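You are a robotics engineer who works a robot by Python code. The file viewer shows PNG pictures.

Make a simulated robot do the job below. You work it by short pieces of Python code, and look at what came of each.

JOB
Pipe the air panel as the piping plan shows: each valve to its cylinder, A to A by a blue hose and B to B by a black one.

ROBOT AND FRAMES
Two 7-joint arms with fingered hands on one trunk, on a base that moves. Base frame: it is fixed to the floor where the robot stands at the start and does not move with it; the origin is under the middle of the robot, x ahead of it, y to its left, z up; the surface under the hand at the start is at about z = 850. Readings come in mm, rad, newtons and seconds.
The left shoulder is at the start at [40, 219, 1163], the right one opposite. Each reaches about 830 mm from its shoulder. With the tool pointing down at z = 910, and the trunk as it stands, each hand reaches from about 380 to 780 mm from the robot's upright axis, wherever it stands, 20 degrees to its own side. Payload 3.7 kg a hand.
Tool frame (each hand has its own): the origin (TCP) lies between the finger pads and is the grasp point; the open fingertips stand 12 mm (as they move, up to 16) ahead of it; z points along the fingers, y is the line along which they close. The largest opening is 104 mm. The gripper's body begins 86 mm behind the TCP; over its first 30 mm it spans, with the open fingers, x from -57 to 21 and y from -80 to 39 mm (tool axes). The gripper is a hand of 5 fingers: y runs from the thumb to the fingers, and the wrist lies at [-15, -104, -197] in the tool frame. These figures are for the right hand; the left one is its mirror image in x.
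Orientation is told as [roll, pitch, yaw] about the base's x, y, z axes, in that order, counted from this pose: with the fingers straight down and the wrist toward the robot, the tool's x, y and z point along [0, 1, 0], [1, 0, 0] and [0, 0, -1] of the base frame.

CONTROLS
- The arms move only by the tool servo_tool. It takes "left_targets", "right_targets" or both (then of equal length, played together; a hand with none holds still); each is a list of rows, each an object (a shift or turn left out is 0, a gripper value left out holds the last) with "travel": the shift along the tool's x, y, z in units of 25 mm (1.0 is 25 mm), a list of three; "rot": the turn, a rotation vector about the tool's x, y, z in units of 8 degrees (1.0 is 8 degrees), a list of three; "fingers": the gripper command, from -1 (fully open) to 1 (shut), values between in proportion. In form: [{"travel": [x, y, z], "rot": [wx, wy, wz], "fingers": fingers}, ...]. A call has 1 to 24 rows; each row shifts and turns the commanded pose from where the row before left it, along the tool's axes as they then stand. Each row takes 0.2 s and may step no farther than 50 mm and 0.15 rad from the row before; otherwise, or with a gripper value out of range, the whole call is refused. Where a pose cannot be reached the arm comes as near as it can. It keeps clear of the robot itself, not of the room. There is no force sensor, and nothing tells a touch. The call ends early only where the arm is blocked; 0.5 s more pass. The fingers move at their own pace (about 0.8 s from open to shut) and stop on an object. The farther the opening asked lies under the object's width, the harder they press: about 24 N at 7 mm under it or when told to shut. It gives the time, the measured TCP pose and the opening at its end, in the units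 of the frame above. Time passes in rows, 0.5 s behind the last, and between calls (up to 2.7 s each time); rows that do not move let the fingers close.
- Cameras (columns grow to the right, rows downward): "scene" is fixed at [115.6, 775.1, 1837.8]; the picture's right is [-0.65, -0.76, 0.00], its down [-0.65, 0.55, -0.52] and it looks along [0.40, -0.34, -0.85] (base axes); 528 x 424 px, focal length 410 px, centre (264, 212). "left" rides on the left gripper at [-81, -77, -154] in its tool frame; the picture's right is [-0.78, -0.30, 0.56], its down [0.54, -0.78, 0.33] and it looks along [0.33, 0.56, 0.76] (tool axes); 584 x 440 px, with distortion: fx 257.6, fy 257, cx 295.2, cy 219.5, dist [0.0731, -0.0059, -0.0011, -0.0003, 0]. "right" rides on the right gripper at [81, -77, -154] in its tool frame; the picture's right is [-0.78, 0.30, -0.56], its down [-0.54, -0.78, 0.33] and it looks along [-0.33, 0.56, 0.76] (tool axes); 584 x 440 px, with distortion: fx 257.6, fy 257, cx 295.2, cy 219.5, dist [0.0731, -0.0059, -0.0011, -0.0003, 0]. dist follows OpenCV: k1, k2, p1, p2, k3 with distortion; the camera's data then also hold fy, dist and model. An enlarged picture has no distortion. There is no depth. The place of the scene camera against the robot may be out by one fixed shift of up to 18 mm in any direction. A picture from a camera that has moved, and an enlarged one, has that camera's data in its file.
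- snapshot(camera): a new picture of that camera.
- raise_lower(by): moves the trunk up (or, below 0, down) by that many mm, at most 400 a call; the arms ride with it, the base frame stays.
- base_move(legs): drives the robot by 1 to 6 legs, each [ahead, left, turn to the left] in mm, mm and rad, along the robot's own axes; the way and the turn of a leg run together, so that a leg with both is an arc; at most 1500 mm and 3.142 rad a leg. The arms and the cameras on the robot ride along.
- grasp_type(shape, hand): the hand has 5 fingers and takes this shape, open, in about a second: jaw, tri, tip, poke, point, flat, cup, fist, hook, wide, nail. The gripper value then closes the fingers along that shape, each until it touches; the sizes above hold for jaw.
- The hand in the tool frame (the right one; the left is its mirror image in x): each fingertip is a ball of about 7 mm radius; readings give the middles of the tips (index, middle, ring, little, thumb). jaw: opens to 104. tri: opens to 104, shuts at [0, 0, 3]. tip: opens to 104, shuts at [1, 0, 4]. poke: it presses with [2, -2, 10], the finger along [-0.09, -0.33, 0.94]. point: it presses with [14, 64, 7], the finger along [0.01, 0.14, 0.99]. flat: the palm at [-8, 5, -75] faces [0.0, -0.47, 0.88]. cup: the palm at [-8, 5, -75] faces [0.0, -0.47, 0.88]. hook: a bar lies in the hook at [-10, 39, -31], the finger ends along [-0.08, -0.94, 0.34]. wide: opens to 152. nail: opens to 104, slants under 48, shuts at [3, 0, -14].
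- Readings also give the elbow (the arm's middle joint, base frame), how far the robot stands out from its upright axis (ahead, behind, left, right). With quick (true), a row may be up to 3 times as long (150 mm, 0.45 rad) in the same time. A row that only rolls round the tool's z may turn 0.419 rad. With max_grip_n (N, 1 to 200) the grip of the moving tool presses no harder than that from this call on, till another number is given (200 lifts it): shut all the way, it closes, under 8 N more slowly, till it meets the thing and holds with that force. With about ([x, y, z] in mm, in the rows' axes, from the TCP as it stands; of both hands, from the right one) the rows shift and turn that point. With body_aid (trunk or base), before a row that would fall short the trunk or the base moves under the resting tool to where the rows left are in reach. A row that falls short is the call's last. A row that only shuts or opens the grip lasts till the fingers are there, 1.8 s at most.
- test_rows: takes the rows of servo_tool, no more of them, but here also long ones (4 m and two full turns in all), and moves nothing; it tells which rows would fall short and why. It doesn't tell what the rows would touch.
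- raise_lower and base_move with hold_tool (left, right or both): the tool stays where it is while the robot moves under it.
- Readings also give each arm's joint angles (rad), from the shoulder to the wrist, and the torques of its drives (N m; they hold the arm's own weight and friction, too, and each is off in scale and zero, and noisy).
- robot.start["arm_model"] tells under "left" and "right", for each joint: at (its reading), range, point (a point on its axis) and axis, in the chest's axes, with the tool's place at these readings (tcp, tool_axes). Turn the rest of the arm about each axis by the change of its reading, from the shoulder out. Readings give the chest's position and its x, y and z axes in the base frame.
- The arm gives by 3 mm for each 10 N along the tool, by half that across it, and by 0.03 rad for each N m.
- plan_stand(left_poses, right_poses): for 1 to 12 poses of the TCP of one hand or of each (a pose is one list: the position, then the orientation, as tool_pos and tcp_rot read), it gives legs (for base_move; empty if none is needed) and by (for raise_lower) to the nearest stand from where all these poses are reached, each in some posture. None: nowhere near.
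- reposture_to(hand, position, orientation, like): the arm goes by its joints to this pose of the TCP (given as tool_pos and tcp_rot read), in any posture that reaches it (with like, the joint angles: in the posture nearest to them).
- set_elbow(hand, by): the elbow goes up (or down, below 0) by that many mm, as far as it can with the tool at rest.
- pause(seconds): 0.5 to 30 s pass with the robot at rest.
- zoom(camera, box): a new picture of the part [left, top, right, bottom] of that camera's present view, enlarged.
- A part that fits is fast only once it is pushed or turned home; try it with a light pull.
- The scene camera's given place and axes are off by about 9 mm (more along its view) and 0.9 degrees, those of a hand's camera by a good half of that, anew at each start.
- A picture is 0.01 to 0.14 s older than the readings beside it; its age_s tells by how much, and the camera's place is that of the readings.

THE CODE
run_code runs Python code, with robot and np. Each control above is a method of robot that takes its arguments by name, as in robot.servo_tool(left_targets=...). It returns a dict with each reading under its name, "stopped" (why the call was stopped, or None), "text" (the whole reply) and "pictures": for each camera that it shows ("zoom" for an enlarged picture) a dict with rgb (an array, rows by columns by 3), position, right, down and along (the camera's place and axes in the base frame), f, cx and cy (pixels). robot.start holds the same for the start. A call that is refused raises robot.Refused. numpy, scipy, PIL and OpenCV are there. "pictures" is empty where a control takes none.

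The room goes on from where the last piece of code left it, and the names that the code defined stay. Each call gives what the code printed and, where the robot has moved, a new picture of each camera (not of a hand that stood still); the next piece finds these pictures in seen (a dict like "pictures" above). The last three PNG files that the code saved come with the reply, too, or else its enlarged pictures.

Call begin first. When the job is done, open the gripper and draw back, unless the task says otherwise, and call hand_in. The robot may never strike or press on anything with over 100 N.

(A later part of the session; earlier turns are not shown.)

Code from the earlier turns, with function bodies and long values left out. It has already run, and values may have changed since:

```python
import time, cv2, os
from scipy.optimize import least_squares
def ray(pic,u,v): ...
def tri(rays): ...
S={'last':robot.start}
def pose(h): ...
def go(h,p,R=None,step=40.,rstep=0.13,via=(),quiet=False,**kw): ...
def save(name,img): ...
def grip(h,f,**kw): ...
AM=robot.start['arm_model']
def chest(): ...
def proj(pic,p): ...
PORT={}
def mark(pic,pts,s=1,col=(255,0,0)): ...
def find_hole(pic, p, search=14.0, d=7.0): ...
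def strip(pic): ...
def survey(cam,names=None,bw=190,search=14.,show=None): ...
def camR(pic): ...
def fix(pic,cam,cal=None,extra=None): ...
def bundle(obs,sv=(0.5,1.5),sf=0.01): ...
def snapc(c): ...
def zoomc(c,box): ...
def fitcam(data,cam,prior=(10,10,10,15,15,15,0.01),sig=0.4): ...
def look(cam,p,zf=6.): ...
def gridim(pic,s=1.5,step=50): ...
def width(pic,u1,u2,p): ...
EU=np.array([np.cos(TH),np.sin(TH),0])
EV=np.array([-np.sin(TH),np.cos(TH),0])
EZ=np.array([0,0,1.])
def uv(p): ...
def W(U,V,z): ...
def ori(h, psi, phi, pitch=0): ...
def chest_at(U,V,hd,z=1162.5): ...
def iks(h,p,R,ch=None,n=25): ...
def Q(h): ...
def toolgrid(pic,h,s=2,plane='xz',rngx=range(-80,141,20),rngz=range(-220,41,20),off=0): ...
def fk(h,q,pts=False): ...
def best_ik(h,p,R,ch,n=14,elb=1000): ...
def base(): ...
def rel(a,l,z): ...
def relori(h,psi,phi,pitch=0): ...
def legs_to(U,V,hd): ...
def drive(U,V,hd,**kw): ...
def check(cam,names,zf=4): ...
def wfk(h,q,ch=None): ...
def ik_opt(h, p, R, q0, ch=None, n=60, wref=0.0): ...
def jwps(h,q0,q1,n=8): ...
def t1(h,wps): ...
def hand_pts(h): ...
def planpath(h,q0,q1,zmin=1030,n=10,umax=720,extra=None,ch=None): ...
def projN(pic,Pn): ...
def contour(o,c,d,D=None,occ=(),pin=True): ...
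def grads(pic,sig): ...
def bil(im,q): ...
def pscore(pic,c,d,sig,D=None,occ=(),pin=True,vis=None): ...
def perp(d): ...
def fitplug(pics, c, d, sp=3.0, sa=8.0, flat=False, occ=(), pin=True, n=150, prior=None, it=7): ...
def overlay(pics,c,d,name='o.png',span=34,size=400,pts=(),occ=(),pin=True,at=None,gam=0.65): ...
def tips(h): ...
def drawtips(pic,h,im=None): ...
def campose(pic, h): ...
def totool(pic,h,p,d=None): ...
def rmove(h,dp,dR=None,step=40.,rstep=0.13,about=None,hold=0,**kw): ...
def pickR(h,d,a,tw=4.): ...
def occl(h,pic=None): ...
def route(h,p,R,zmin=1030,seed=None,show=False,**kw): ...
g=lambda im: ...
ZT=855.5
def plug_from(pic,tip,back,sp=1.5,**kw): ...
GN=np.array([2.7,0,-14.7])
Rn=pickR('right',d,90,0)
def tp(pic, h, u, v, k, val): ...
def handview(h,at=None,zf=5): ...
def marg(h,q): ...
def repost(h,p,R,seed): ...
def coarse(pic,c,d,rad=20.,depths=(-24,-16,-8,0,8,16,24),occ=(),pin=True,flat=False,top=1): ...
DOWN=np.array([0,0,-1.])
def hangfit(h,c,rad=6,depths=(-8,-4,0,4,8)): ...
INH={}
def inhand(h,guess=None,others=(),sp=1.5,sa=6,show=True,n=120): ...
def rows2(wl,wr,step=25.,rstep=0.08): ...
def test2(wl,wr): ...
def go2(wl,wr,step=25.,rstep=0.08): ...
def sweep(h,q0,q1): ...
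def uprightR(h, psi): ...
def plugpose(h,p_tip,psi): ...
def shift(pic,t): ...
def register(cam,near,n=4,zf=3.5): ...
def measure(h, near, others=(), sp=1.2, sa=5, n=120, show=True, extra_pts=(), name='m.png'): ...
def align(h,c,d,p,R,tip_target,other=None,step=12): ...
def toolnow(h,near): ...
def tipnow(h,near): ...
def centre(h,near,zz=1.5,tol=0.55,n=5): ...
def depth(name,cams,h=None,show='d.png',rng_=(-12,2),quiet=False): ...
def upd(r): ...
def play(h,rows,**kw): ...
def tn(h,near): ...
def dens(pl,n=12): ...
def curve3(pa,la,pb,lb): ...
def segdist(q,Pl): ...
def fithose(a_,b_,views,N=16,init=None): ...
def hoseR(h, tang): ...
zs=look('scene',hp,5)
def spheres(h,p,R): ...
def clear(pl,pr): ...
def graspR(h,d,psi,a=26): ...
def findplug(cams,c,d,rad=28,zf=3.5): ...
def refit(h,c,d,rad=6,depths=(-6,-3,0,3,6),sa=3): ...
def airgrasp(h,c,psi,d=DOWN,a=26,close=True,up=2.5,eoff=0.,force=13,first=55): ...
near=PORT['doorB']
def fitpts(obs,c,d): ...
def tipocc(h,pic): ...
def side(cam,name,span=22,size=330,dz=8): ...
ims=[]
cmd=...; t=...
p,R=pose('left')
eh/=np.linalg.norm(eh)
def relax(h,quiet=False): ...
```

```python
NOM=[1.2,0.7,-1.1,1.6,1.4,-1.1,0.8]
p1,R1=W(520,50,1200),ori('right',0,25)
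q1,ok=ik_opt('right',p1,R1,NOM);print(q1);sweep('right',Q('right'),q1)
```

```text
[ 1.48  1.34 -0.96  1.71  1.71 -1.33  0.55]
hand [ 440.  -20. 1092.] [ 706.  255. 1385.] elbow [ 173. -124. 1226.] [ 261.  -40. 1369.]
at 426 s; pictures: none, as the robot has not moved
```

```python
repost('right',p1,R1,NOM)
wp=[(W(470,500,1010),ori('left',45,10)),(W(420,560,1050),ori('left',60,5))];print(t1('left',wp))
go('left',*wp[-1],via=wp[:-1],step=30)
upd(robot.grasp_type(shape='nail',hand='left'));grip('left',0.47)
print(Q('left'),Q('right'))
def nailR(h,d,tilt=10):return pickR(h,d,90-tilt,0)
c0=W(440,608,ZT);Rn=nailR('left',-EU)
print(t1('left',[(c0+[0,0,100],Rn),(c0-Rn@GN,Rn),(W(470,620,1100),Rn),(W(520,640,1270),ori('left',50,0,-20)),(W(560,660,1400),ori('left',0,0,-40))]))
for V_,hd in[(400,0),(300,0),(250,0),(300,-20),(250,-30)]:
  for z_ in(1227,1150):
    ch=chest_at(20,V_,hd,z_);q,ok=ik_opt('left',c0-Rn@GN,Rn,Q('left'),ch);q2,ok2=ik_opt('left',W(470,620,1100),Rn,q,ch);print(V_,hd,z_,ok,q,round(marg('left',q),2),ok2,round(marg('left',q2),2))
```

```text
like True [ 1.48  1.34 -0.96  1.71  1.71 -1.33  0.55]
right q [ 1.57  1.33 -1.03  1.69  1.73 -1.35  0.55] err [ 1.53  0.02 -0.6 ] [-0.07 -0.13  0.08] None
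every row is in reach
left at [ 276.3  642.  1050.2] err [ 2.78 -0.04 -0.2 ] [0.   0.4  0.15] w 32.2
[ 2.03  0.52 -1.94  2.28  1.45 -1.78  2.74] [ 1.57  1.35 -1.06  1.7   1.74 -1.32  0.54]
every row is in reach
400 0 1227 True [ 1.51  0.4  -2.13  1.58  1.42 -1.65  2.75] 0.25 True 0.24
400 0 1150 True [ 1.76  0.4  -2.22  1.7   1.61 -1.65  2.74] 0.26 True 0.18
300 0 1227 True [ 1.49  0.68 -2.1   1.65  1.25 -1.64  2.59] 0.37 True 0.19
300 0 1150 True [ 1.75  0.7  -2.2   1.77  1.41 -1.68  2.58] 0.33 True 0.15
250 0 1227 True [ 1.47  0.8  -2.07  1.64  1.17 -1.62  2.48] 0.39 True 0.2
250 0 1150 True [ 1.74  0.83 -2.19  1.77  1.32 -1.68  2.46] 0.33 True 0.14
300 -20 1227 True [ 1.34  1.22 -1.96  1.93  1.13 -1.69  2.7 ] 0.3 False 0.05
300 -20 1150 True [ 1.77  1.29 -2.21  2.06  1.27 -1.8   2.67] 0.2 False 0.05
250 -30 1227 True [ 0.38  1.6  -1.12  2.    1.06 -1.54  2.62] 0.38 True 0.34
250 -30 1150 True [ 0.07  1.85 -0.73  2.14  1.26 -1.51  2.6 ] 0.38 True 0.22
at 435 s; pictures: scene, right, left
```

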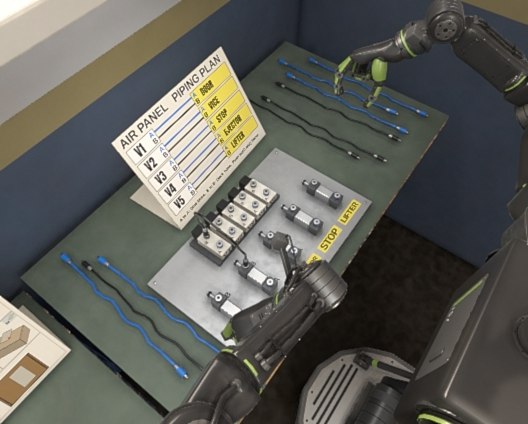

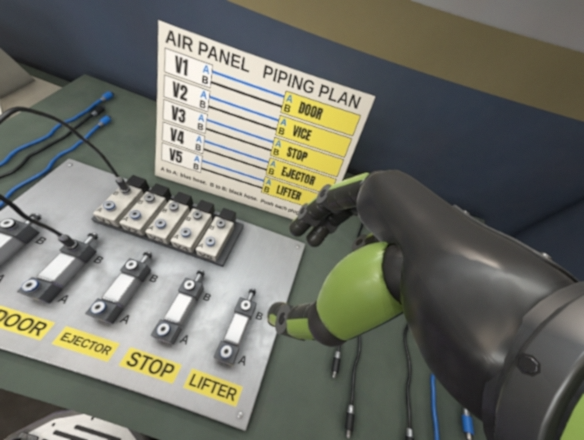

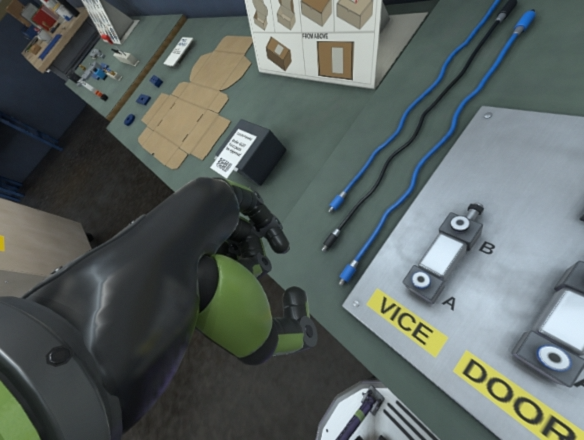

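```python
def tablefit(h,c,d,rad=10,zf=5):
    z=look(h,c,zf);c,s=coarse(z,c,d,rad,(0,),flat=True);c,d,s=fitplug([z],c,d,sp=1.2,sa=4,flat=True,it=5,n=100);return z,c,d,s
def GNh(h):return GN*([1,1,1] if h=='right' else [-1,1,1])
z,c,d,s=tablefit('left',W(523,693,ZT),-EU,14);print(uv(c),uv(d),s)
Rn=nailR('left',d);grip('left',0.55)
wp=[(c+[0,0,120],Rn),(c+[0,0,25]-Rn@GNh('left'),Rn)];print(t1('left',wp+[(c-Rn@GNh('left'),Rn)]))
go('left',*wp[-1],via=wp[:-1],step=30)
z,c,d,s=tablefit('left',c,d,5);print(uv(c),uv(d),s,S['last']['left_fingertips']);overlay([z],c,d,size=480,span=40)
```

```text
[523.91 689.68 855.5 ] [-1.    0.07  0.  ] [0.49]
every row is in reach
left at [343.4 791.9 866.2] err [ 1.64 -0.6   0.29] [-0.14 -0.22  0.07] w 23.6
[525.01 689.99 855.5 ] [-1.    0.06  0.  ] [0.49] [[-3.3, 19.1, -14.2], [9.9, -3.9, -47.0], [24.6, -6.6, -55.1], [36.5, -8.0, -61.8], [-2.1, -19.5, -15.6]]
at 439 s; pictures: scene, left, o.png
```

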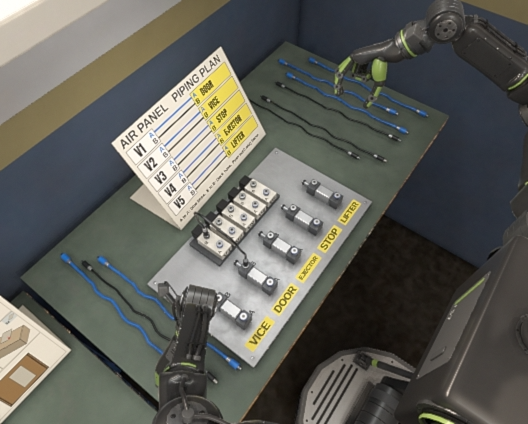

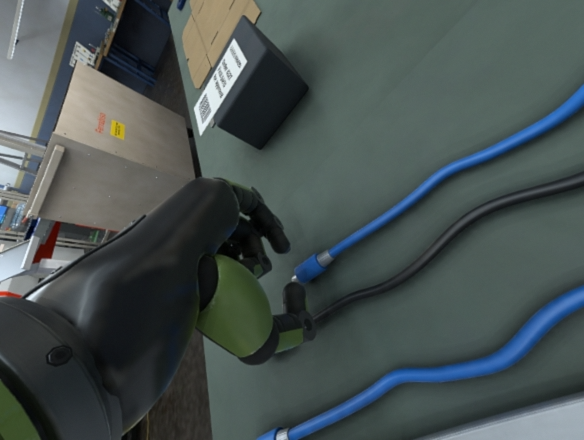

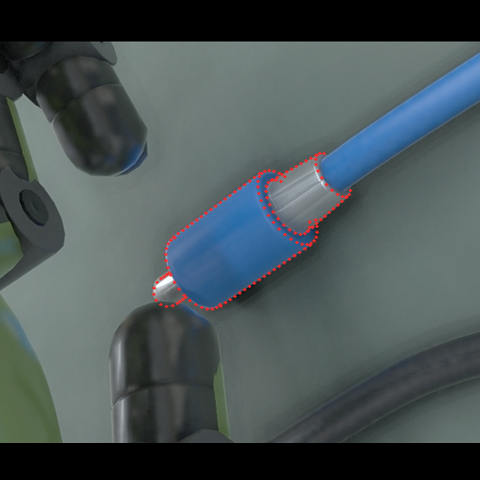

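```python
def nail_down(h,z,c):
    G_=GNh(h);pc,Rc=campose(z,h)
    rmove(h,c+[0,0,7]-(pc+Rc@G_),step=8)
    z=look(h,c,5);pc,Rc=campose(z,h);oc=tipocc(h,z)
    c2,d2,s=fitplug([z],c,S['d'],sp=1.2,sa=3,flat=True,it=5,n=100,occ=oc)
    g_=((pc+Rc@G_)+(pose(h)[0]+pose(h)[1]@G_))/2;off=c2-(pc+Rc@G_);print('above',uv(off),g_[2].round(1),s)
    rmove(h,[off[0],off[1],ZT+0.3-g_[2]],step=3)
    z=look(h,c,5);pc,Rc=campose(z,h);g_=((pc+Rc@G_)+(pose(h)[0]+pose(h)[1]@G_))/2;print('down at',g_[2].round(1))
    return z,g_[2]
def nail_close(h):
    ims=[handview(h,GNh(h))['rgb'][:,92:492]]
    grip(h,1.0,max_grip_n=6);r=play(h,[{}]*2);print('w',r[h+'_grip_width']);ims.append(handview(h,GNh(h))['rgb'][:,92:492])
    r=rmove(h,[0,0,32],step=8,hold=3);print('w',r[h+'_grip_width'],r[h+'_fingertips'][0],r[h+'_fingertips'][4])
    z=handview(h,GNh(h),6);ims.append(handview(h,GNh(h))['rgb'][:,92:492]);save('t.png',g(np.hstack(ims)))
S['d']=d;z,zz=nail_down('left',z,c)
if zz<859.3:nail_close('left')
```

```text
above [-0.59  0.49 -7.96] 863.2 [0.48]
down at 858.3
w 4.5
w 4.0 [-3.0, 8.5, -12.1] [-3.3, -15.4, -13.6]
at 445 s; pictures: scene, left, t.png
```

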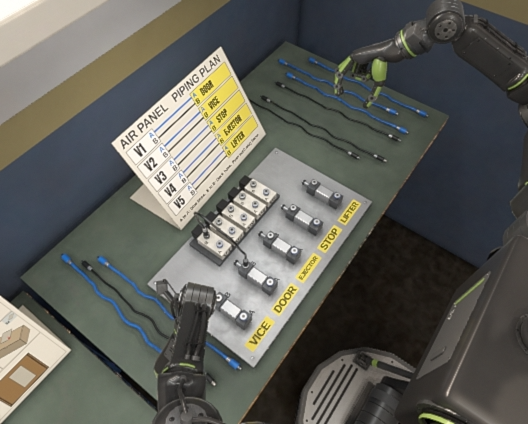

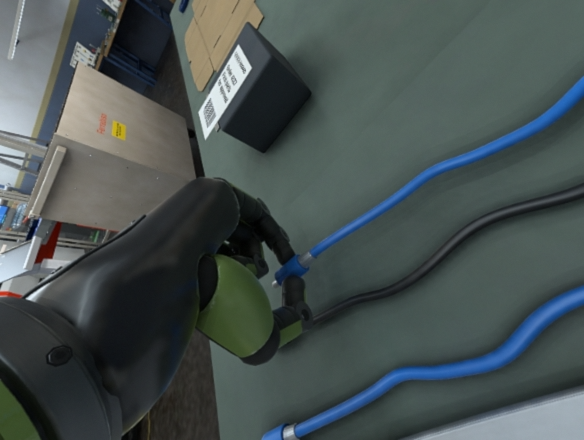

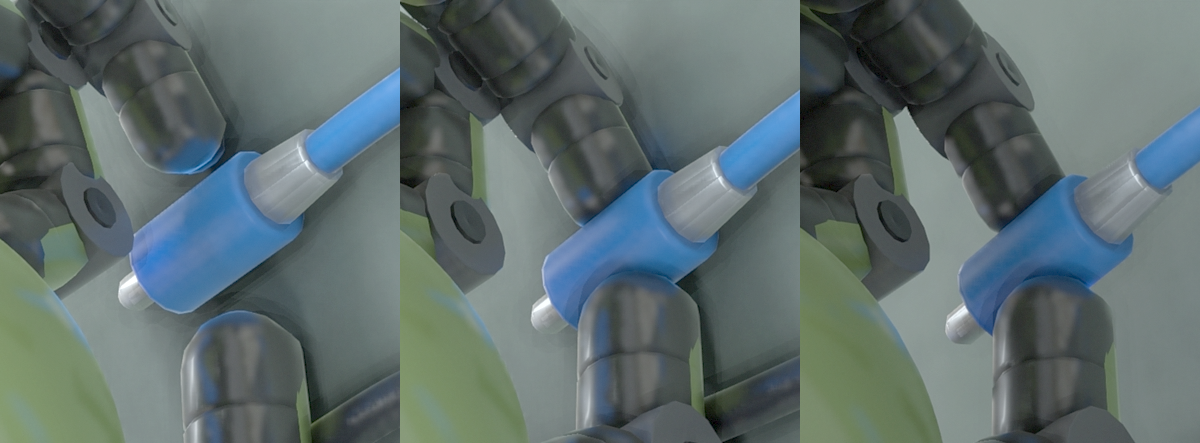

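```python
def nailcheck(h,d,others=()):
    p,R=pose(h);z=handview(h,GNh(h),6);p,R=campose(z,h);oc=tipocc(h,z)
    c,s=coarse(z,p+R@(GNh(h)+[0,0,2]),d,4,(-4,-2,0,2,4))
    c,d,s=fitplug([z],c,d,sp=1.5,sa=6,occ=oc);ct,dt=totool(z,h,c,d);f=np.array(S['last'][h+'_fingertips'])
    o=[]
    for q in f[[0,4]]:
        w=ct-q;w=w-(w@dt)*dt;o.append(w)
    print('plug',ct,dt,s,'from index',o[0],'from thumb',o[1]);overlay([z],c,d,occ=oc,size=450,span=26,pts=[x[0] for x in oc])
nailcheck('left',d)
```

```text
plug [-1.59 -2.64 -7.98] [ 0.99 -0.11  0.1 ] [0.42] from index [ -1.59 -10.8    3.82] from thumb [ 0.89 12.85  5.54]
at 445 s; pictures: o.png
```

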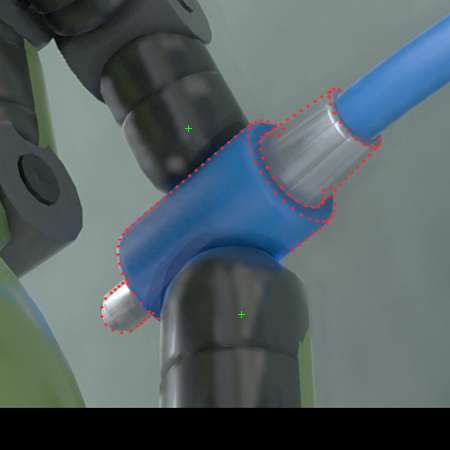

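```python
ims=[]
for i in range(3):
    r=rmove('left',W(8,-3,70),step=15);print(pose('left')[0],r['left_grip_width'],r['left_fingertips'][0],r['left_fingertips'][4])
    ims.append(handview('left',GNh('left'))['rgb'][:,92:492])
    if r['left_grip_width']<2.5:break
save('t.png',g(np.hstack(ims)));print(Q('left'))
print(t1('left',[(W(560,680,1270),ori('left',50,0,-20)),(W(560,690,1410),ori('left',0,0,-40))]))
```

```text
[353.1 791.5 945.9] 4.0 [-3.0, 8.5, -12.1] [-3.3, -15.4, -13.6]
[ 362.9  790.6 1014.1] 4.1 [-3.0, 8.5, -12.1] [-3.3, -15.4, -13.6]
[ 370.8  789.2 1084.9] 4.6 [-4.9, 8.5, -11.8] [-3.3, -15.4, -13.6]
[ 2.03  0.52 -2.1   1.45  1.61 -1.89  2.2 ]
every row is in reach
at 450 s; pictures: scene, left, t.png
```

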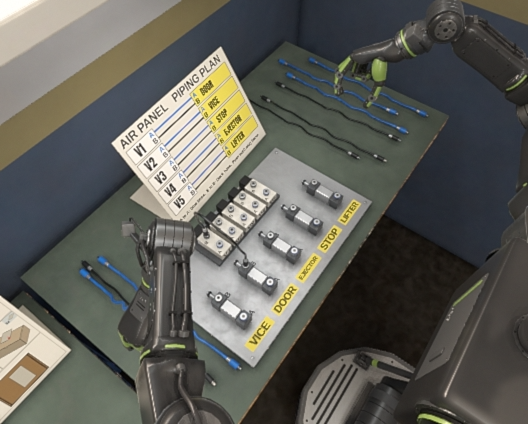

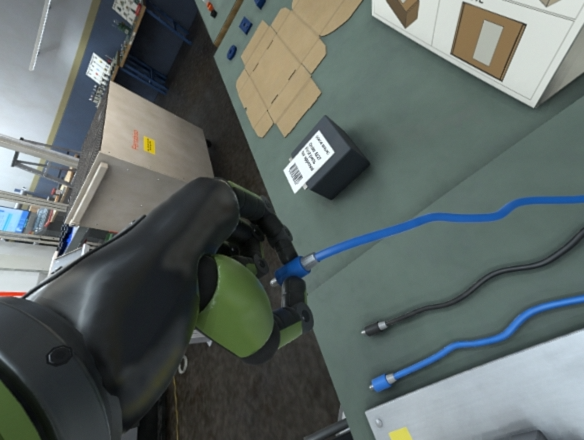

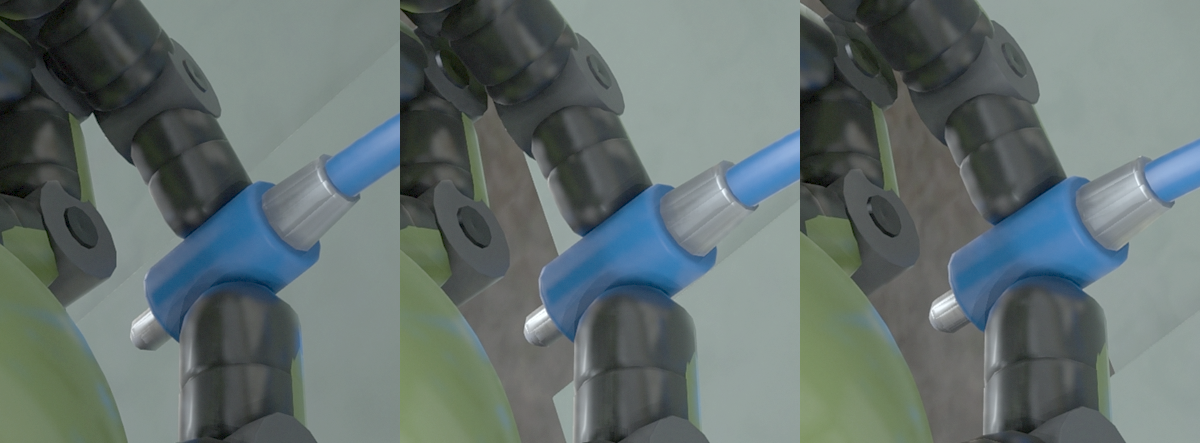

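```python
ph=W(560,690,1400)
for psi,phi in[(-70,-70),(-50,-70),(-30,-70),(-10,-70),(-50,-55),(-30,-55),(-10,-55)]:
  for pt in(0,-20):
    R=ori('left',psi,phi,pt);q,ok=ik_opt('left',ph,R,[2,0.7,-1.6,1.5,1.6,-1.2,2.2]);print(psi,phi,pt,ok,q,round(marg('left',q),2))
```

```text
-70 -70 0 True [ 1.81  1.09 -0.93  1.88  1.34 -1.2  -0.84] 0.63
-70 -70 -20 True [ 1.45  1.13 -0.59  1.98  1.21 -1.01 -0.59] 0.53
-50 -70 0 True [ 2.08  0.99 -1.27  1.94  1.04 -1.39 -0.41] 0.58
-50 -70 -20 True [ 1.83  1.07 -1.05  2.08  0.8  -1.26 -0.12] 0.44
-30 -70 0 True [ 2.37  0.79 -1.68  1.86  0.96 -1.57 -0.06] 0.44
-30 -70 -20 True [ 2.23  0.89 -1.58  2.03  0.67 -1.55  0.24] 0.46
-10 -70 0 True [ 2.56  0.51 -2.07  1.66  1.1  -1.66  0.21] 0.35
-10 -70 -20 True [ 2.55  0.58 -2.08  1.85  0.84 -1.69  0.57] 0.31
-50 -55 0 True [ 2.18  0.93 -1.33  1.73  1.3  -1.43 -0.42] 0.57
-50 -55 -20 True [ 1.92  1.07 -1.06  1.91  1.13 -1.25 -0.18] 0.6
-30 -55 0 True [ 2.38  0.78 -1.64  1.69  1.2  -1.56 -0.07] 0.45
-30 -55 -20 True [ 2.2   0.93 -1.44  1.92  0.91 -1.49  0.2 ] 0.52
-10 -55 0 True [ 2.52  0.56 -1.93  1.53  1.24 -1.66  0.2 ] 0.34
-10 -55 -20 True [ 2.51  0.68 -1.91  1.8   0.97 -1.63  0.54] 0.38
at 450 s; pictures: none, as the robot has not moved
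```

```python
def liftpath(h,ph,R,seed,n=8,lift=None):
    q0=Q(h);q1,ok=ik_opt(h,ph,R,seed);p0=pose(h)[0];wp=[]
    for t in np.linspace(0,1,n+1)[1:]:
        p,Rr,_=wfk(h,q0+(q1-q0)*t);wp.append((p0+(ph-p0)*t,Rr))
    wp[-1]=(ph,R);sg=1 if h=='right' else -1
    for p,Rr in wp:print(uv(p).round(),uv(Rr[:,0]*sg))
    print(t1(h,wp));return wp
RH=ori('left',-50,-60,-10)
wp=liftpath('left',ph,RH,[2.1,1,-1.2,1.8,1.2,-1.35,-0.3])
```

```text
[ 545.  683. 1124.] [ 0.9 -0.4 -0.2]
[ 547.  684. 1164.] [ 0.71 -0.68 -0.17]
[ 550.  685. 1203.] [ 0.45 -0.88 -0.14]
[ 552.  686. 1242.] [ 0.15 -0.97 -0.16]
[ 554.  687. 1282.] [-0.11 -0.96 -0.26]
[ 556.  688. 1321.] [-0.3  -0.85 -0.43]
[ 558.  689. 1361.] [-0.36 -0.67 -0.65]
[ 560.  690. 1400.] [-0.29 -0.44 -0.85]
every row is in reach
at 453 s; pictures: scene
```

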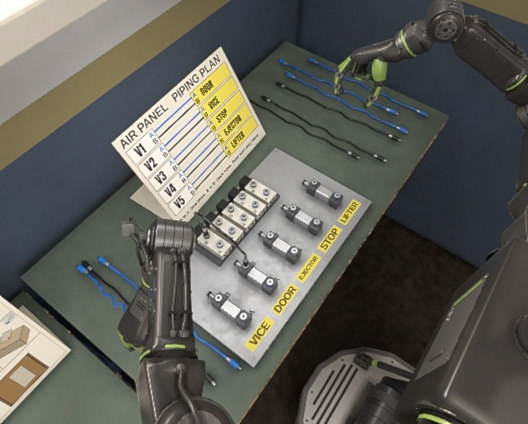

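```python
def axispath(h,P_,A_,q0=None,ch=None,wa=4.):
    # TCP along P_, the index-side axis along A_; the spin about that axis is free
    q0=Q(h) if q0 is None else q0;lo,hi=np.array(AM[h]['range']).T;sg=1 if h=='right' else -1;n=len(P_)
    def res(x):
        qs=np.vstack([q0,x.reshape(-1,7)]);out=[np.diff(qs,axis=0).ravel()*1.0]
        for q,p_,a_ in zip(qs[1:],P_,A_):
            p,R,js=wfk(h,q,ch);out+=[(p-p_)/12,(R[:,0]*sg-a_)*wa,np.maximum(0,0.45-np.minimum(q-lo,hi-q))*5,[max(0,-430-js[3]@EV)/20]]
        return np.concatenate(out)
    s=least_squares(res,np.tile(q0,n),max_nfev=40);qs=s.x.reshape(-1,7);wp=[wfk(h,q,ch)[:2] for q in qs]
    return qs,wp
def showpath(h,qs,wp):
    sg=1 if h=='right' else -1
    for q,(p,R) in zip(qs,wp):print(uv(p).round(),'ax',uv(R[:,0]*sg),'z',uv(R[:,2]),q,round(marg(h,q),2))
p0=pose('left')[0];ts=np.linspace(0,1,7)[1:]
qs,wp=axispath('left',[p0+(ph-p0)*t for t in ts],[W(np.cos(a_),0,-np.sin(a_)) for a_ in np.radians([28,42,52,60,68,75])]);showpath('left',qs,wp);print(t1('left',wp))
```

```text
[ 545.  683. 1137.] ax [ 0.94  0.15 -0.31] z [ 0.03 -0.93 -0.36] [ 1.96  0.93 -1.98  1.16  2.43 -1.66  2.03] 0.35
[ 548.  684. 1188.] ax [ 0.9   0.23 -0.37] z [ 0.14 -0.95 -0.27] [ 1.99  0.96 -1.9   1.12  2.51 -1.71  2.18] 0.3
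[ 553.  686. 1243.] ax [ 0.49 -0.44 -0.75] z [-0.11  0.82 -0.55] [ 2.39  0.29 -2.35  1.71  1.21 -1.85  1.24] 0.15
[ 557.  687. 1297.] ax [ 0.22 -0.22 -0.95] z [ 0.39  0.91 -0.12] [ 2.39  0.63 -2.23  2.15  0.51 -1.76  0.71] 0.25
[ 560.  689. 1349.] ax [ 0.24 -0.08 -0.97] z [0.49 0.87 0.05] [ 2.41  0.75 -2.15  2.19  0.34 -1.65  0.44] 0.33
[ 561.  690. 1400.] ax [ 0.24 -0.02 -0.97] z [0.47 0.88 0.1 ] [ 2.5   0.74 -2.12  2.11  0.42 -1.59  0.3 ] 0.4
every row is in reach
at 456 s; pictures: scene
```

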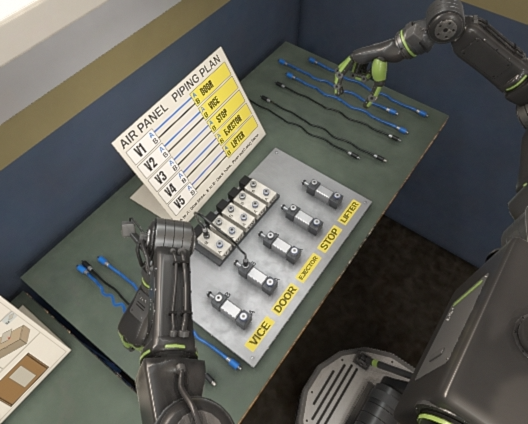

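```python
wp=[(W(560,680,1130),ori('left',65,-25)),(W(570,685,1200),ori('left',30,-45)),(W(570,690,1290),ori('left',-5,-62)),(W(560,690,1410),ori('left',-35,-70))]
tx=t1('left',wp);print(tx);ims=[]
if tx.startswith('every'):
    for w in wp:
        r=go('left',*w,step=12,rstep=0.06);ims.append(handview('left',GNh('left'))['rgb'][:,92:492]);print(Q('left'))
        if r['left_grip_width']<2.5:break
    save('t.png',g(np.hstack(ims)))
```

```text
every row is in reach
left at [ 387.7  790.6 1130.2] err [-0.17  0.49 -0.2 ] [-0.02 -0.39 -0.24] w 4.2
[ 2.05  0.4  -2.1   1.27  1.54 -1.95  1.63]
left at [ 396.2  798.8 1199. ] err [-0.09 -0.54  1.  ] [ 0.1   0.26 -0.11] w 4.2
[ 2.21  0.36 -2.17  1.41  1.37 -1.85  1.  ]
left at [ 394.5  802.5 1290.5] err [ 0.45  0.63 -0.5 ] [-0.21  0.26  0.01] w 4.5
[ 2.46  0.5  -2.18  1.76  1.14 -1.64  0.55]
left at [ 386.   800.5 1410.7] err [-0.78  0.32 -0.7 ] [-0.07  0.03 -0.08] w 5.0
[ 2.63  0.78 -1.99  1.85  1.13 -1.33 -0.04]
at 470 s; pictures: scene, left, t.png
```

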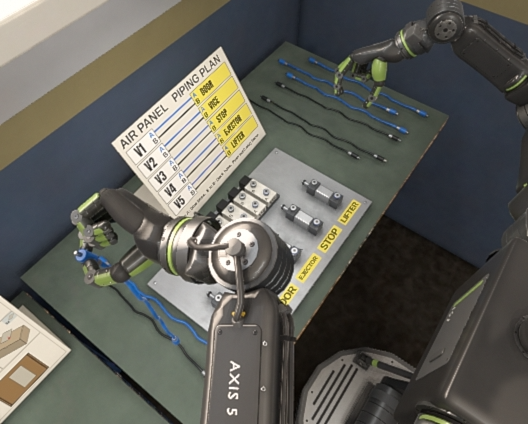

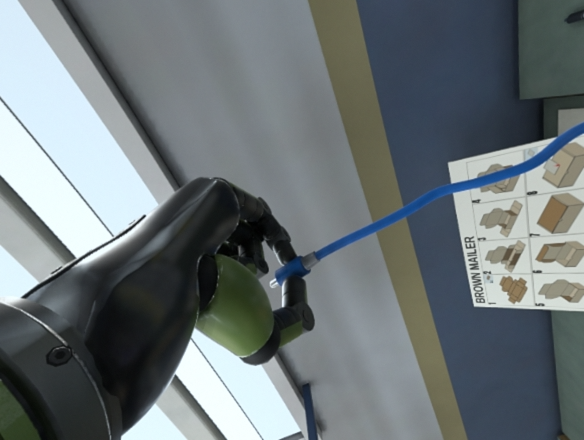

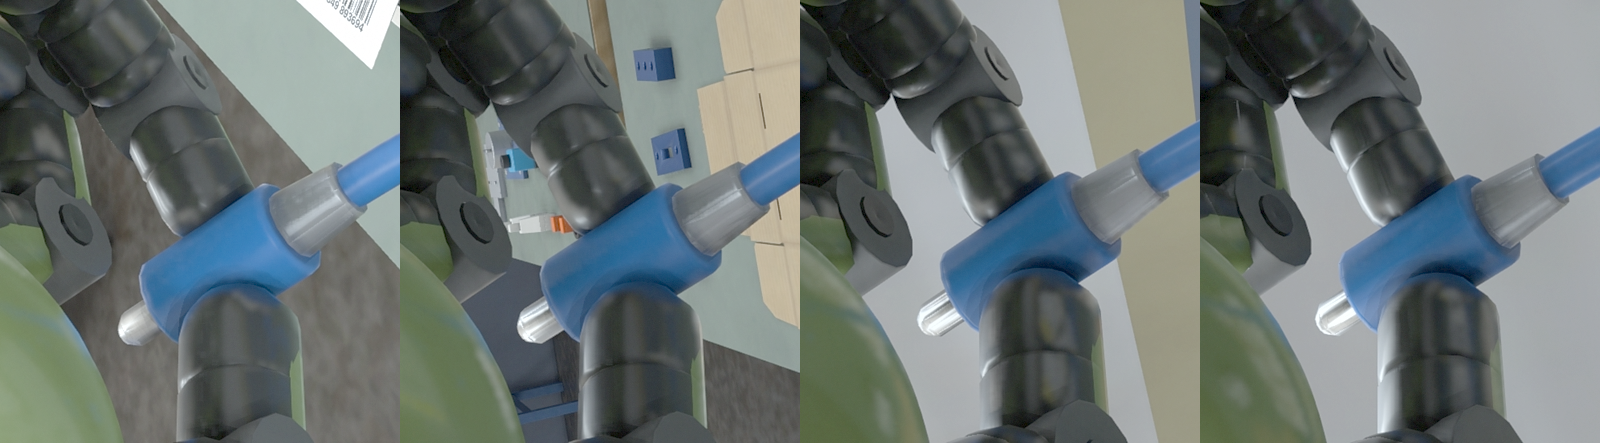

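```python
drive(30,540,0,hold_tool='left');print(Q('left'),Q('right'),S['last']['left_grip_width'])
def hangpos(h):
    p,R=pose(h);return p+R@(GNh(h)+[22 if h=='right' else -22,0,4])-[0,0,425]
hp=hangpos('left');print(uv(hp))
R=ori('right',0,26);wp=[(W(440,450,1190),R),(W(480,580,1100),R),(hp+W(-10,-90,30),R),(hp,R)]
print(t1('right',wp),[clear(pose('left'),w)[0] for w in wp])
go('right',*wp[1],via=wp[:1],step=35)
```

```text
base [ 28.38 540.49] -0.4 None
[ 2.57  0.4  -1.92  1.71  1.19 -1.44  0.16] [ 1.59  1.35 -1.09  1.7   1.74 -1.31  0.54] 5.0
[551.66 674.99 966.69]
every row is in reach [75, 42, 156, 170]
right at [ 332.4  676.6 1099. ] err [ 0.43 -1.31  1.  ] [0.12 0.2  0.02] w 52.6
at 480 s; pictures: scene, right
```

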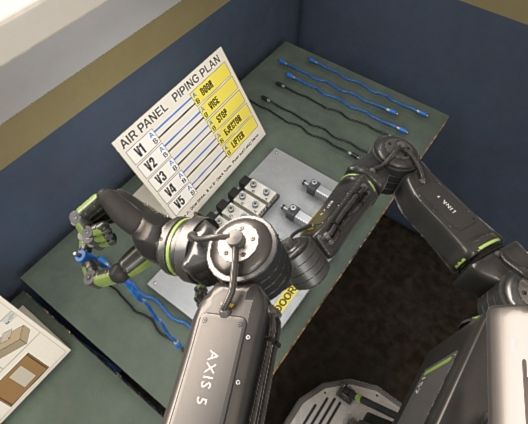

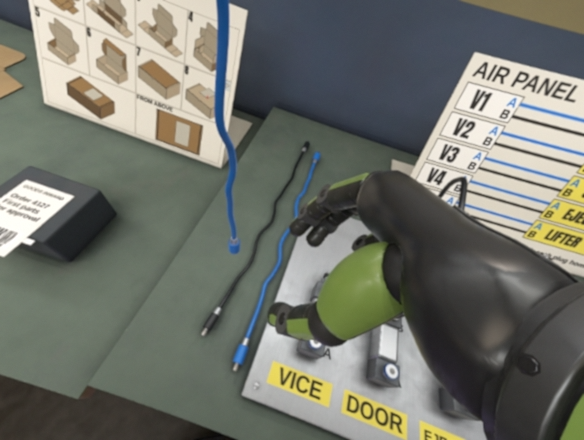

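```python
rp,sp_=snapc('right'),snapc('scene')
c,e=tri([ray(rp,235,246),ray(sp_,177,343)]);print(uv(c),e)
z,c,d,s=refit('right',c,DOWN,10,(-15,-10,-5,0,5,10,15),sa=6);print(uv(c),uv(d),s)
o=airgrasp('right',c,0,d,a=24,eoff=-0.6,force=11)
```

```text
[540.34 659.47 964.24] [0.012159715560678333, 0.012159715560594806]
[537.25 659.74 972.83] [-0.  0. -1.] [0.39]
right at [382.5 708.9 976.2] err [ 0.68  2.19 -0.03] [-0.02 -0.37  0.14] w 39.0
[537.94 662.5  971.68] [-0.01 -0.   -1.  ] [0.44]
[536.79 661.4  971.21] [-0.01 -0.   -1.  ] [0.44]
off e,y,d [ 1.3  0.3 -0.7] [0.46]
off e,y,d [-0.8 -0.8  0.3] [0.46]
[[8.9, 5.8, 3.4], [-8.1, 10.4, 4.1], [-24.9, -4.8, -65.3], [-37.4, -6.2, -69.9], [-0.5, -11.7, 2.9]]
right in hand [-1.22  0.49  6.62] [-0.29 -0.03  0.96] a=16.6 [0.46] w 4.0
at 496 s; pictures: scene, right, o.png, ih_right.png
```

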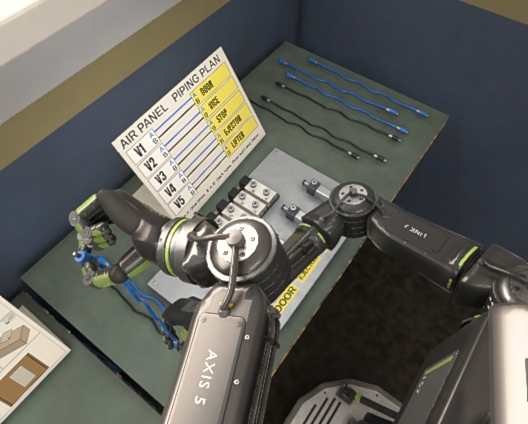

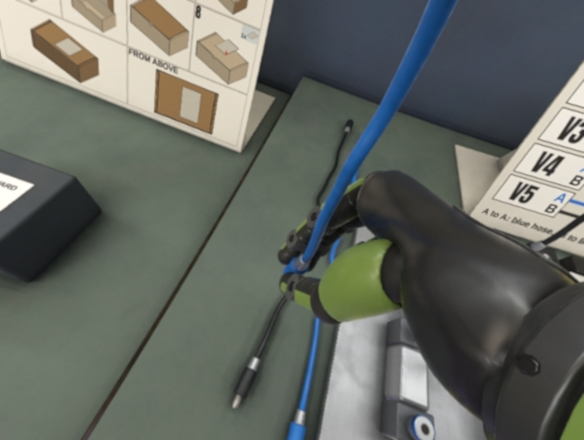

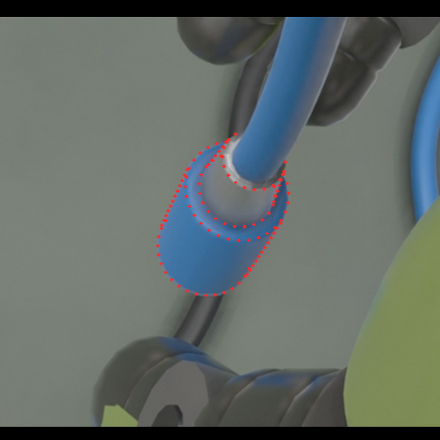

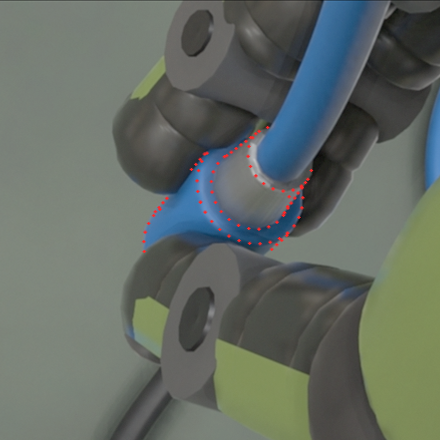

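```python
pl,Rl=pose('left');pr,Rr=pose('right');print(uv(pl),uv(pr))
wl=[(W(490,705,1415),Rl)];wr=[(W(478,661,995),Rr)];print(test2(wl,wr))
go2(wl,wr,step=12)
drive(-20,540,0);drive(-20,215,0)
print(uv(pose('left')[0]),uv(pose('right')[0]),S['last']['left_grip_width'])
z,c,d=inhand('right')
```

```text
[ 562.22  692.95 1409.7 ] [538.29 660.61 977.8 ]
every row is in reach
left [ 488.  702. 1416.] err [ 1.3  3.6 -1.4] [0. 0. 0.] w 5.0 [ 2.69  0.49 -1.86  1.92  1.29 -1.56  0.22]
right [477. 661. 995.] err [ 0.7  0.5 -0.3] [-0.   0.1 -0.4] w 4.0 [ 1.35  0.21 -1.54  1.87  0.67 -1.32  1.86]
base [-18.23 540.27] 0.4 None
base [-17.97 213.65] 0.0 None
[ 437.79  372.75 1415.7 ] [428.29 332.35 994.4 ] 5.0
right in hand [-2.67  1.25  3.34] [-0.34 -0.01  0.94] a=20.0 [0.34] w 3.1
at 503 s; pictures: scene, right, left, ih_right.png
```

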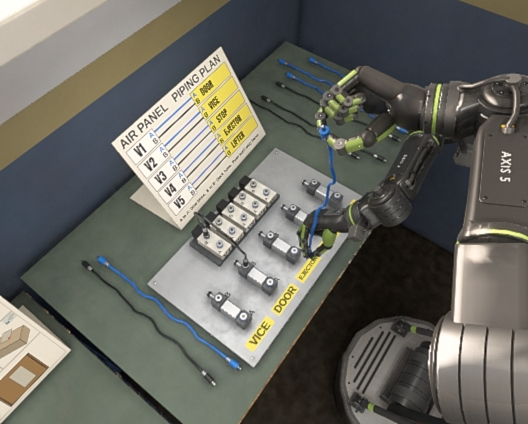

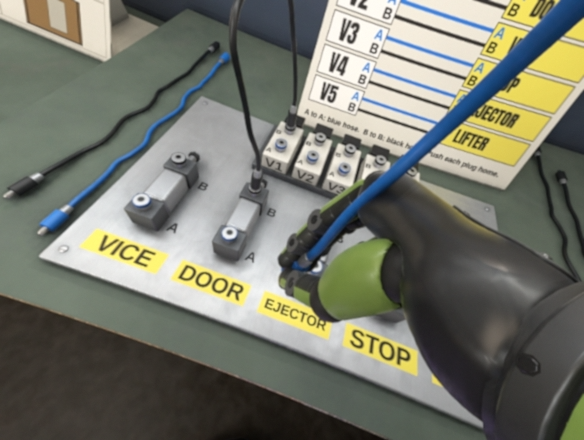

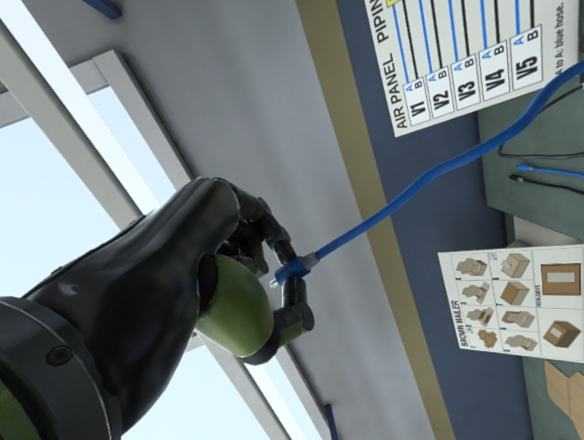

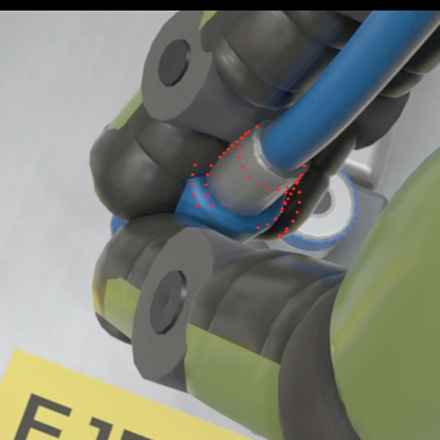

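```python
pl,Rl=pose('left');pr,Rr=pose('right')
wl=[(W(520,400,1410),Rl)];wr=[(W(520,332,995),Rr)];print(test2(wl,wr));go2(wl,wr,step=12)
drive(35,380,0,hold_tool='both');print(Q('left'),Q('right'))
z,c,d=inhand('right',sp=2.5,sa=8)
tg=plugpose('right',PORT['V1A']+[0,0,35],5)
wl=[(W(600,420,1405),Rl),(W(620,470,1380),Rl)];wr=[(W(620,350,990),tg[1]),tg];print(test2(wl,wr))
```

```text
every row is in reach
left [ 519.  402. 1411.] err [ 1.  -1.5 -0.9] [ 0.1  0.1 -0.1] w 5.0 [ 2.57  0.5  -1.94  1.74  1.16 -1.41  0.12]
right [520. 332. 996.] err [ 0.  -0.3 -1.2] [0.3 0.2 0.2] w 3.1 [ 1.37  0.18 -1.5   1.54  0.78 -1.12  1.62]
base [ 32.31 378.9 ] 0.0 None
[ 2.58  0.05 -1.81  1.54  1.3  -1.59  0.28] [ 1.33  0.73 -1.48  2.04  0.8  -1.08  1.58]
right in hand [-3.18  1.7   4.34] [-0.32 -0.02  0.95] a=19.0 [0.35] w 3.1
every row is in reach
at 509 s; pictures: scene, right, left, ih_right.png
```

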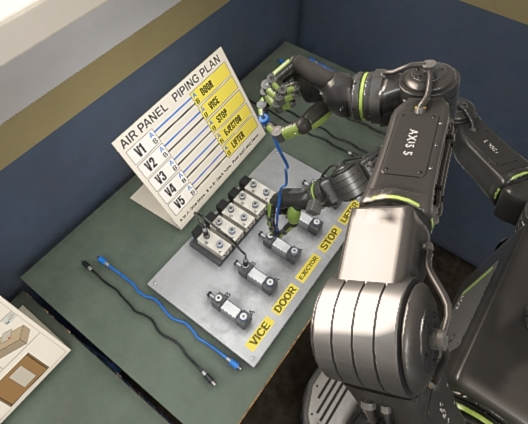

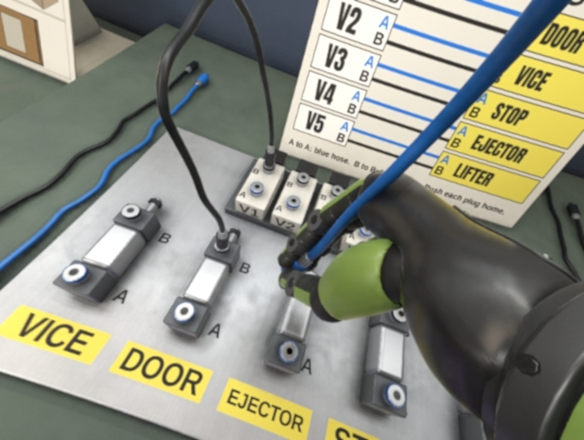

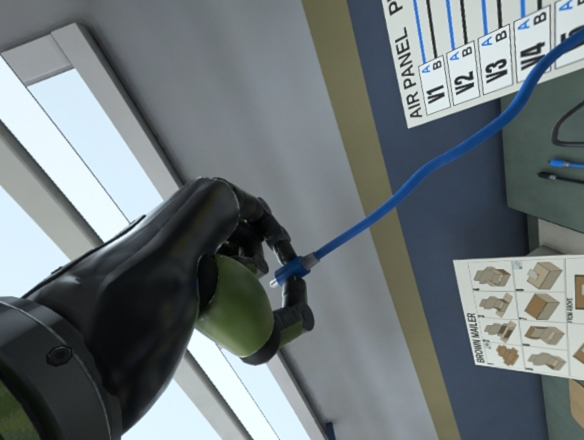

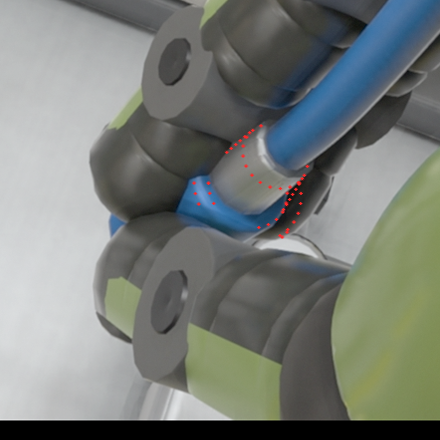

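```python
near=PORT['V1A']
INH['right']=(np.array([0,0,3.]),np.array([-.1,-.05,1.])/np.hypot(.11,1))
c,d,p,R=measure('right',PORT['ejB'],['scene'],sp=2.5,sa=9,n=200);print(S['last']['right_fingertips'])
```

```text
reg right [ 0.9  -1.13  1.31] ['ejA', 'V2A', 'V3B'] res 0.14
right in hand [-0.7   2.44  6.92] [-0.13 -0.09  0.99] [0.37, 0.33] w 3.1 | tip-port [-34.45  31.81  66.66] tilt [-5.8 16.8]
[[8.4, 3.0, 2.6], [-9.3, 10.3, 3.4], [-24.9, -4.8, -65.3], [-37.4, -6.2, -69.9], [1.9, -8.2, 1.9]]
at 509 s; pictures: m.png
```

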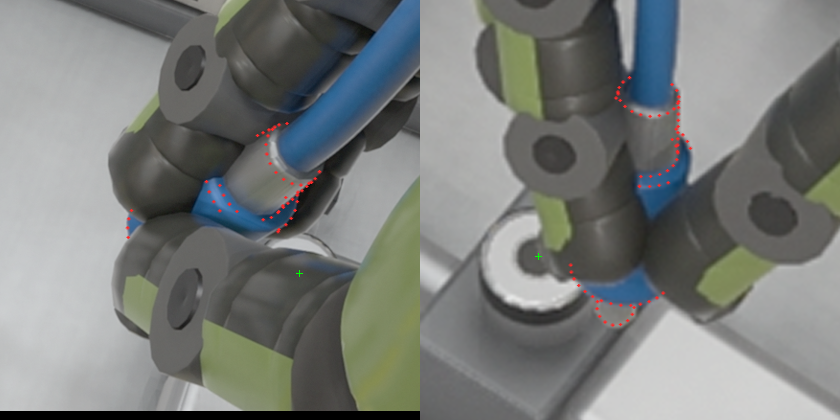

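```python
zs=zoomc('scene',[170,190,270,270]);rp=snapc('right');lp=snapc('left')
save('t.png',g(np.hstack([zs['rgb'],cv2.resize(rp['rgb'][:212,100:364],None,fx=2,fy=2,interpolation=cv2.INTER_CUBIC)])))
```

```text
at 509 s; pictures: t.png
```

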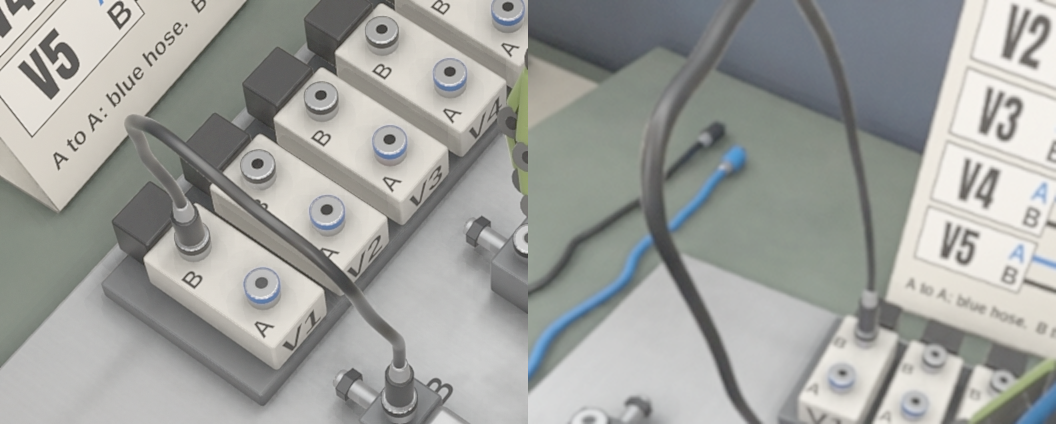

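```python
a_,b_=PORT['V1B']+[0,0,33],PORT['doorB']+[0,0,33]
def archinit(a_,b_,N=16,hgt=150,lean=np.zeros(3)):
    t=np.linspace(0,1,N+1)[1:-1,None];return a_+(b_-a_)*(1-np.cos(np.pi*t))/2+(EZ*hgt+lean)*np.sin(np.pi*t)
ARCH={}
ARCH['1B']=X=fithose(a_,b_,[(zs,[(183,205),(165,180),(145,155),(131,130),(135,120),(160,130),(200,168),(250,208),(300,242),(340,270),(370,315),(395,340),(400,362)]),(rp,[(271,145),(268,100),(261,50),(250,20),(237,0)]),(rp,[(211,0),(188,30),(168,55),(162,90),(172,130),(195,180),(215,215),(224,232)])],init=archinit(a_,b_,lean=EV*40))
print(np.linalg.norm(np.diff(X,axis=0),axis=1).sum());print(np.array([uv(x) for x in X]).round().T)
def hoseclear(h,p,R,Xs=None):
    A,r=spheres(h,p,R);X=np.vstack([dens3(x) for x in (Xs or ARCH.values())]);D=np.linalg.norm(A[:,None]-X,axis=2)-r[:,None]-3
    return D.min(1).round().astype(int)
def dens3(X,n=4):return np.vstack([a_+(b_-a_)*t for a_,b_ in zip(X[:-1],X[1:]) for t in np.arange(n)/n])
for psi in(-30,-15,0,15,30,45):print(psi,hoseclear('right',*plugpose('right',PORT['V1A']-[0,0,9],psi)))
```

```text
400.06228702042495
[[ 686.  685.  686.  685.  681.  670.  655.  634.  611.  587.  563.  551.  549.  548.  548.  550.  554.]
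 [ 408.  414.  419.  425.  429.  434.  439.  444.  445.  445.  443.  439.  434.  428.  420.  415.  413.]
 [ 944.  969.  994. 1018. 1043. 1065. 1084. 1094. 1089. 1085. 1081. 1060. 1035. 1011.  986.  961.  936.]]
-30 [ 30  15  29  16  35  34   8   6 -23  -2  38  16]
-15 [30 11 22 10 31 30  4 16 -1 13 22 -1]
0 [30  9 15  5 25 31 10 29 21 33  8  5]
15 [30  8  7  0 19 37 23 42 42 55  7 25]
30 [30  9 -2 -3 11 45 38 46 62 76 20 48]
45 [ 29  12 -10  -4   3  55  53  41  76  95  41  70]
at 509 s; pictures: none, as the robot has not moved
```

```python
tg=plugpose('right',PORT['V1A']+[0,0,12],8)
wl=[(W(600,410,1400),Rl),(W(625,455,1350),Rl)];wr=[(W(632,360,975),tg[1]),tg];tx=test2(wl,wr);print(tx)
go2(wl,wr,step=12,rstep=0.06)
c,d,p,R=measure('right',near,['scene'],sp=1.2,sa=4)
```

```text
every row is in reach
left [ 625.  457. 1350.] err [ 0.6 -2.2 -0.3] [ 0.1 -0.  -0. ] w 4.9 [ 2.39  0.16 -1.96  1.5   1.09 -1.4   0.28]
right [637. 407. 952.] err [ 1.   0.1 -1.4] [-0.4  0.   0.3] w 3.1 [ 1.4   0.27 -1.61  1.4   0.77 -1.01  1.26]
 reg right [-0.03  0.19 -0.05] ['V3A', 'V4A'] res 0.01
right in hand [-0.49  3.47  8.22] [-0.15  0.07  0.99] [0.18, 0.32] w 3.1 | tip-port [ 3.06  1.04 11.83] tilt [9.1 0.4]
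at 513 s; pictures: scene, right, left, m.png
```

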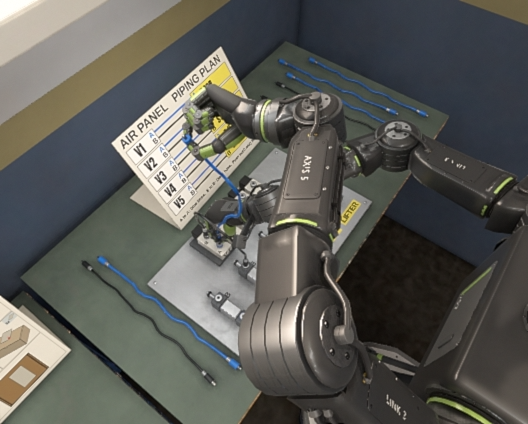

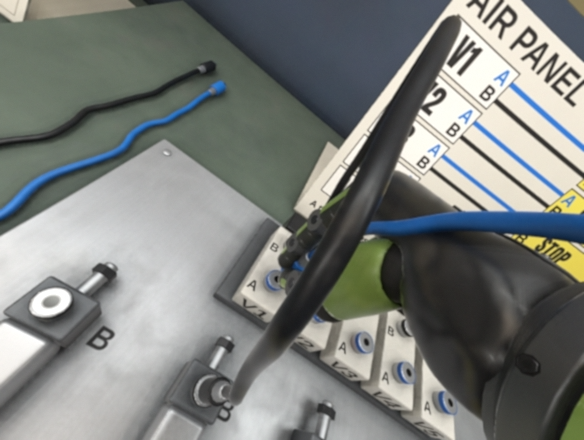

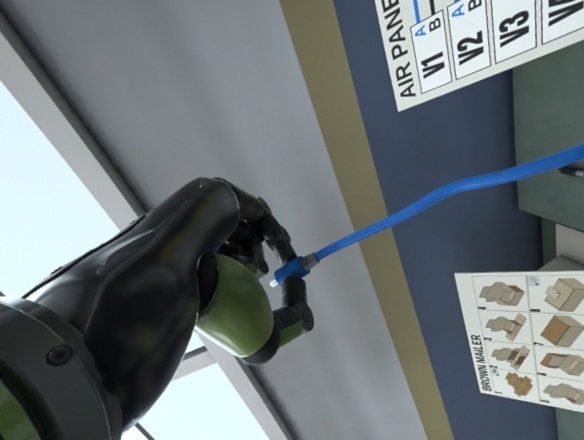

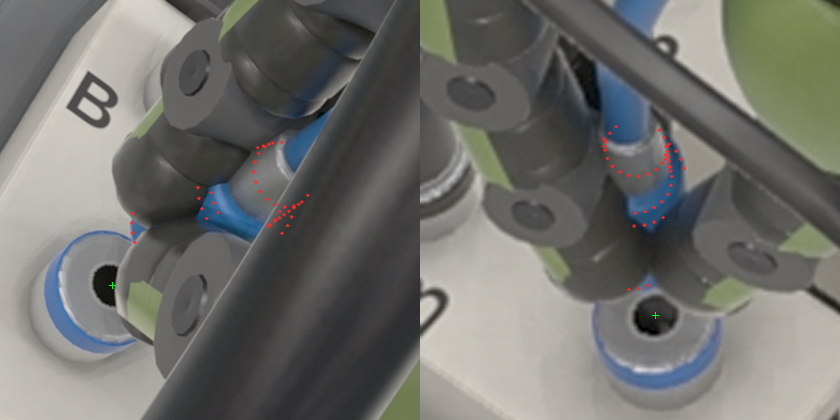

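```python
INH['right']=(np.array([-0.7,2.44,6.92]),np.array([-0.13,-0.09,0.99])/np.linalg.norm([-0.13,-0.09,0.99]))
c,d,p,R=measure('right',near,['scene'],sp=0.4,sa=1.2,n=60)
```

```text
reg right [-0.03  0.19 -0.05] ['V3A', 'V4A'] res 0.01
right in hand [-0.53  1.96  6.9 ] [-0.09 -0.11  0.99] [0.21, 0.38] w 3.1 | tip-port [-2.18  1.16 12.74] tilt [-1.1  2. ]
at 513 s; pictures: m.png
```

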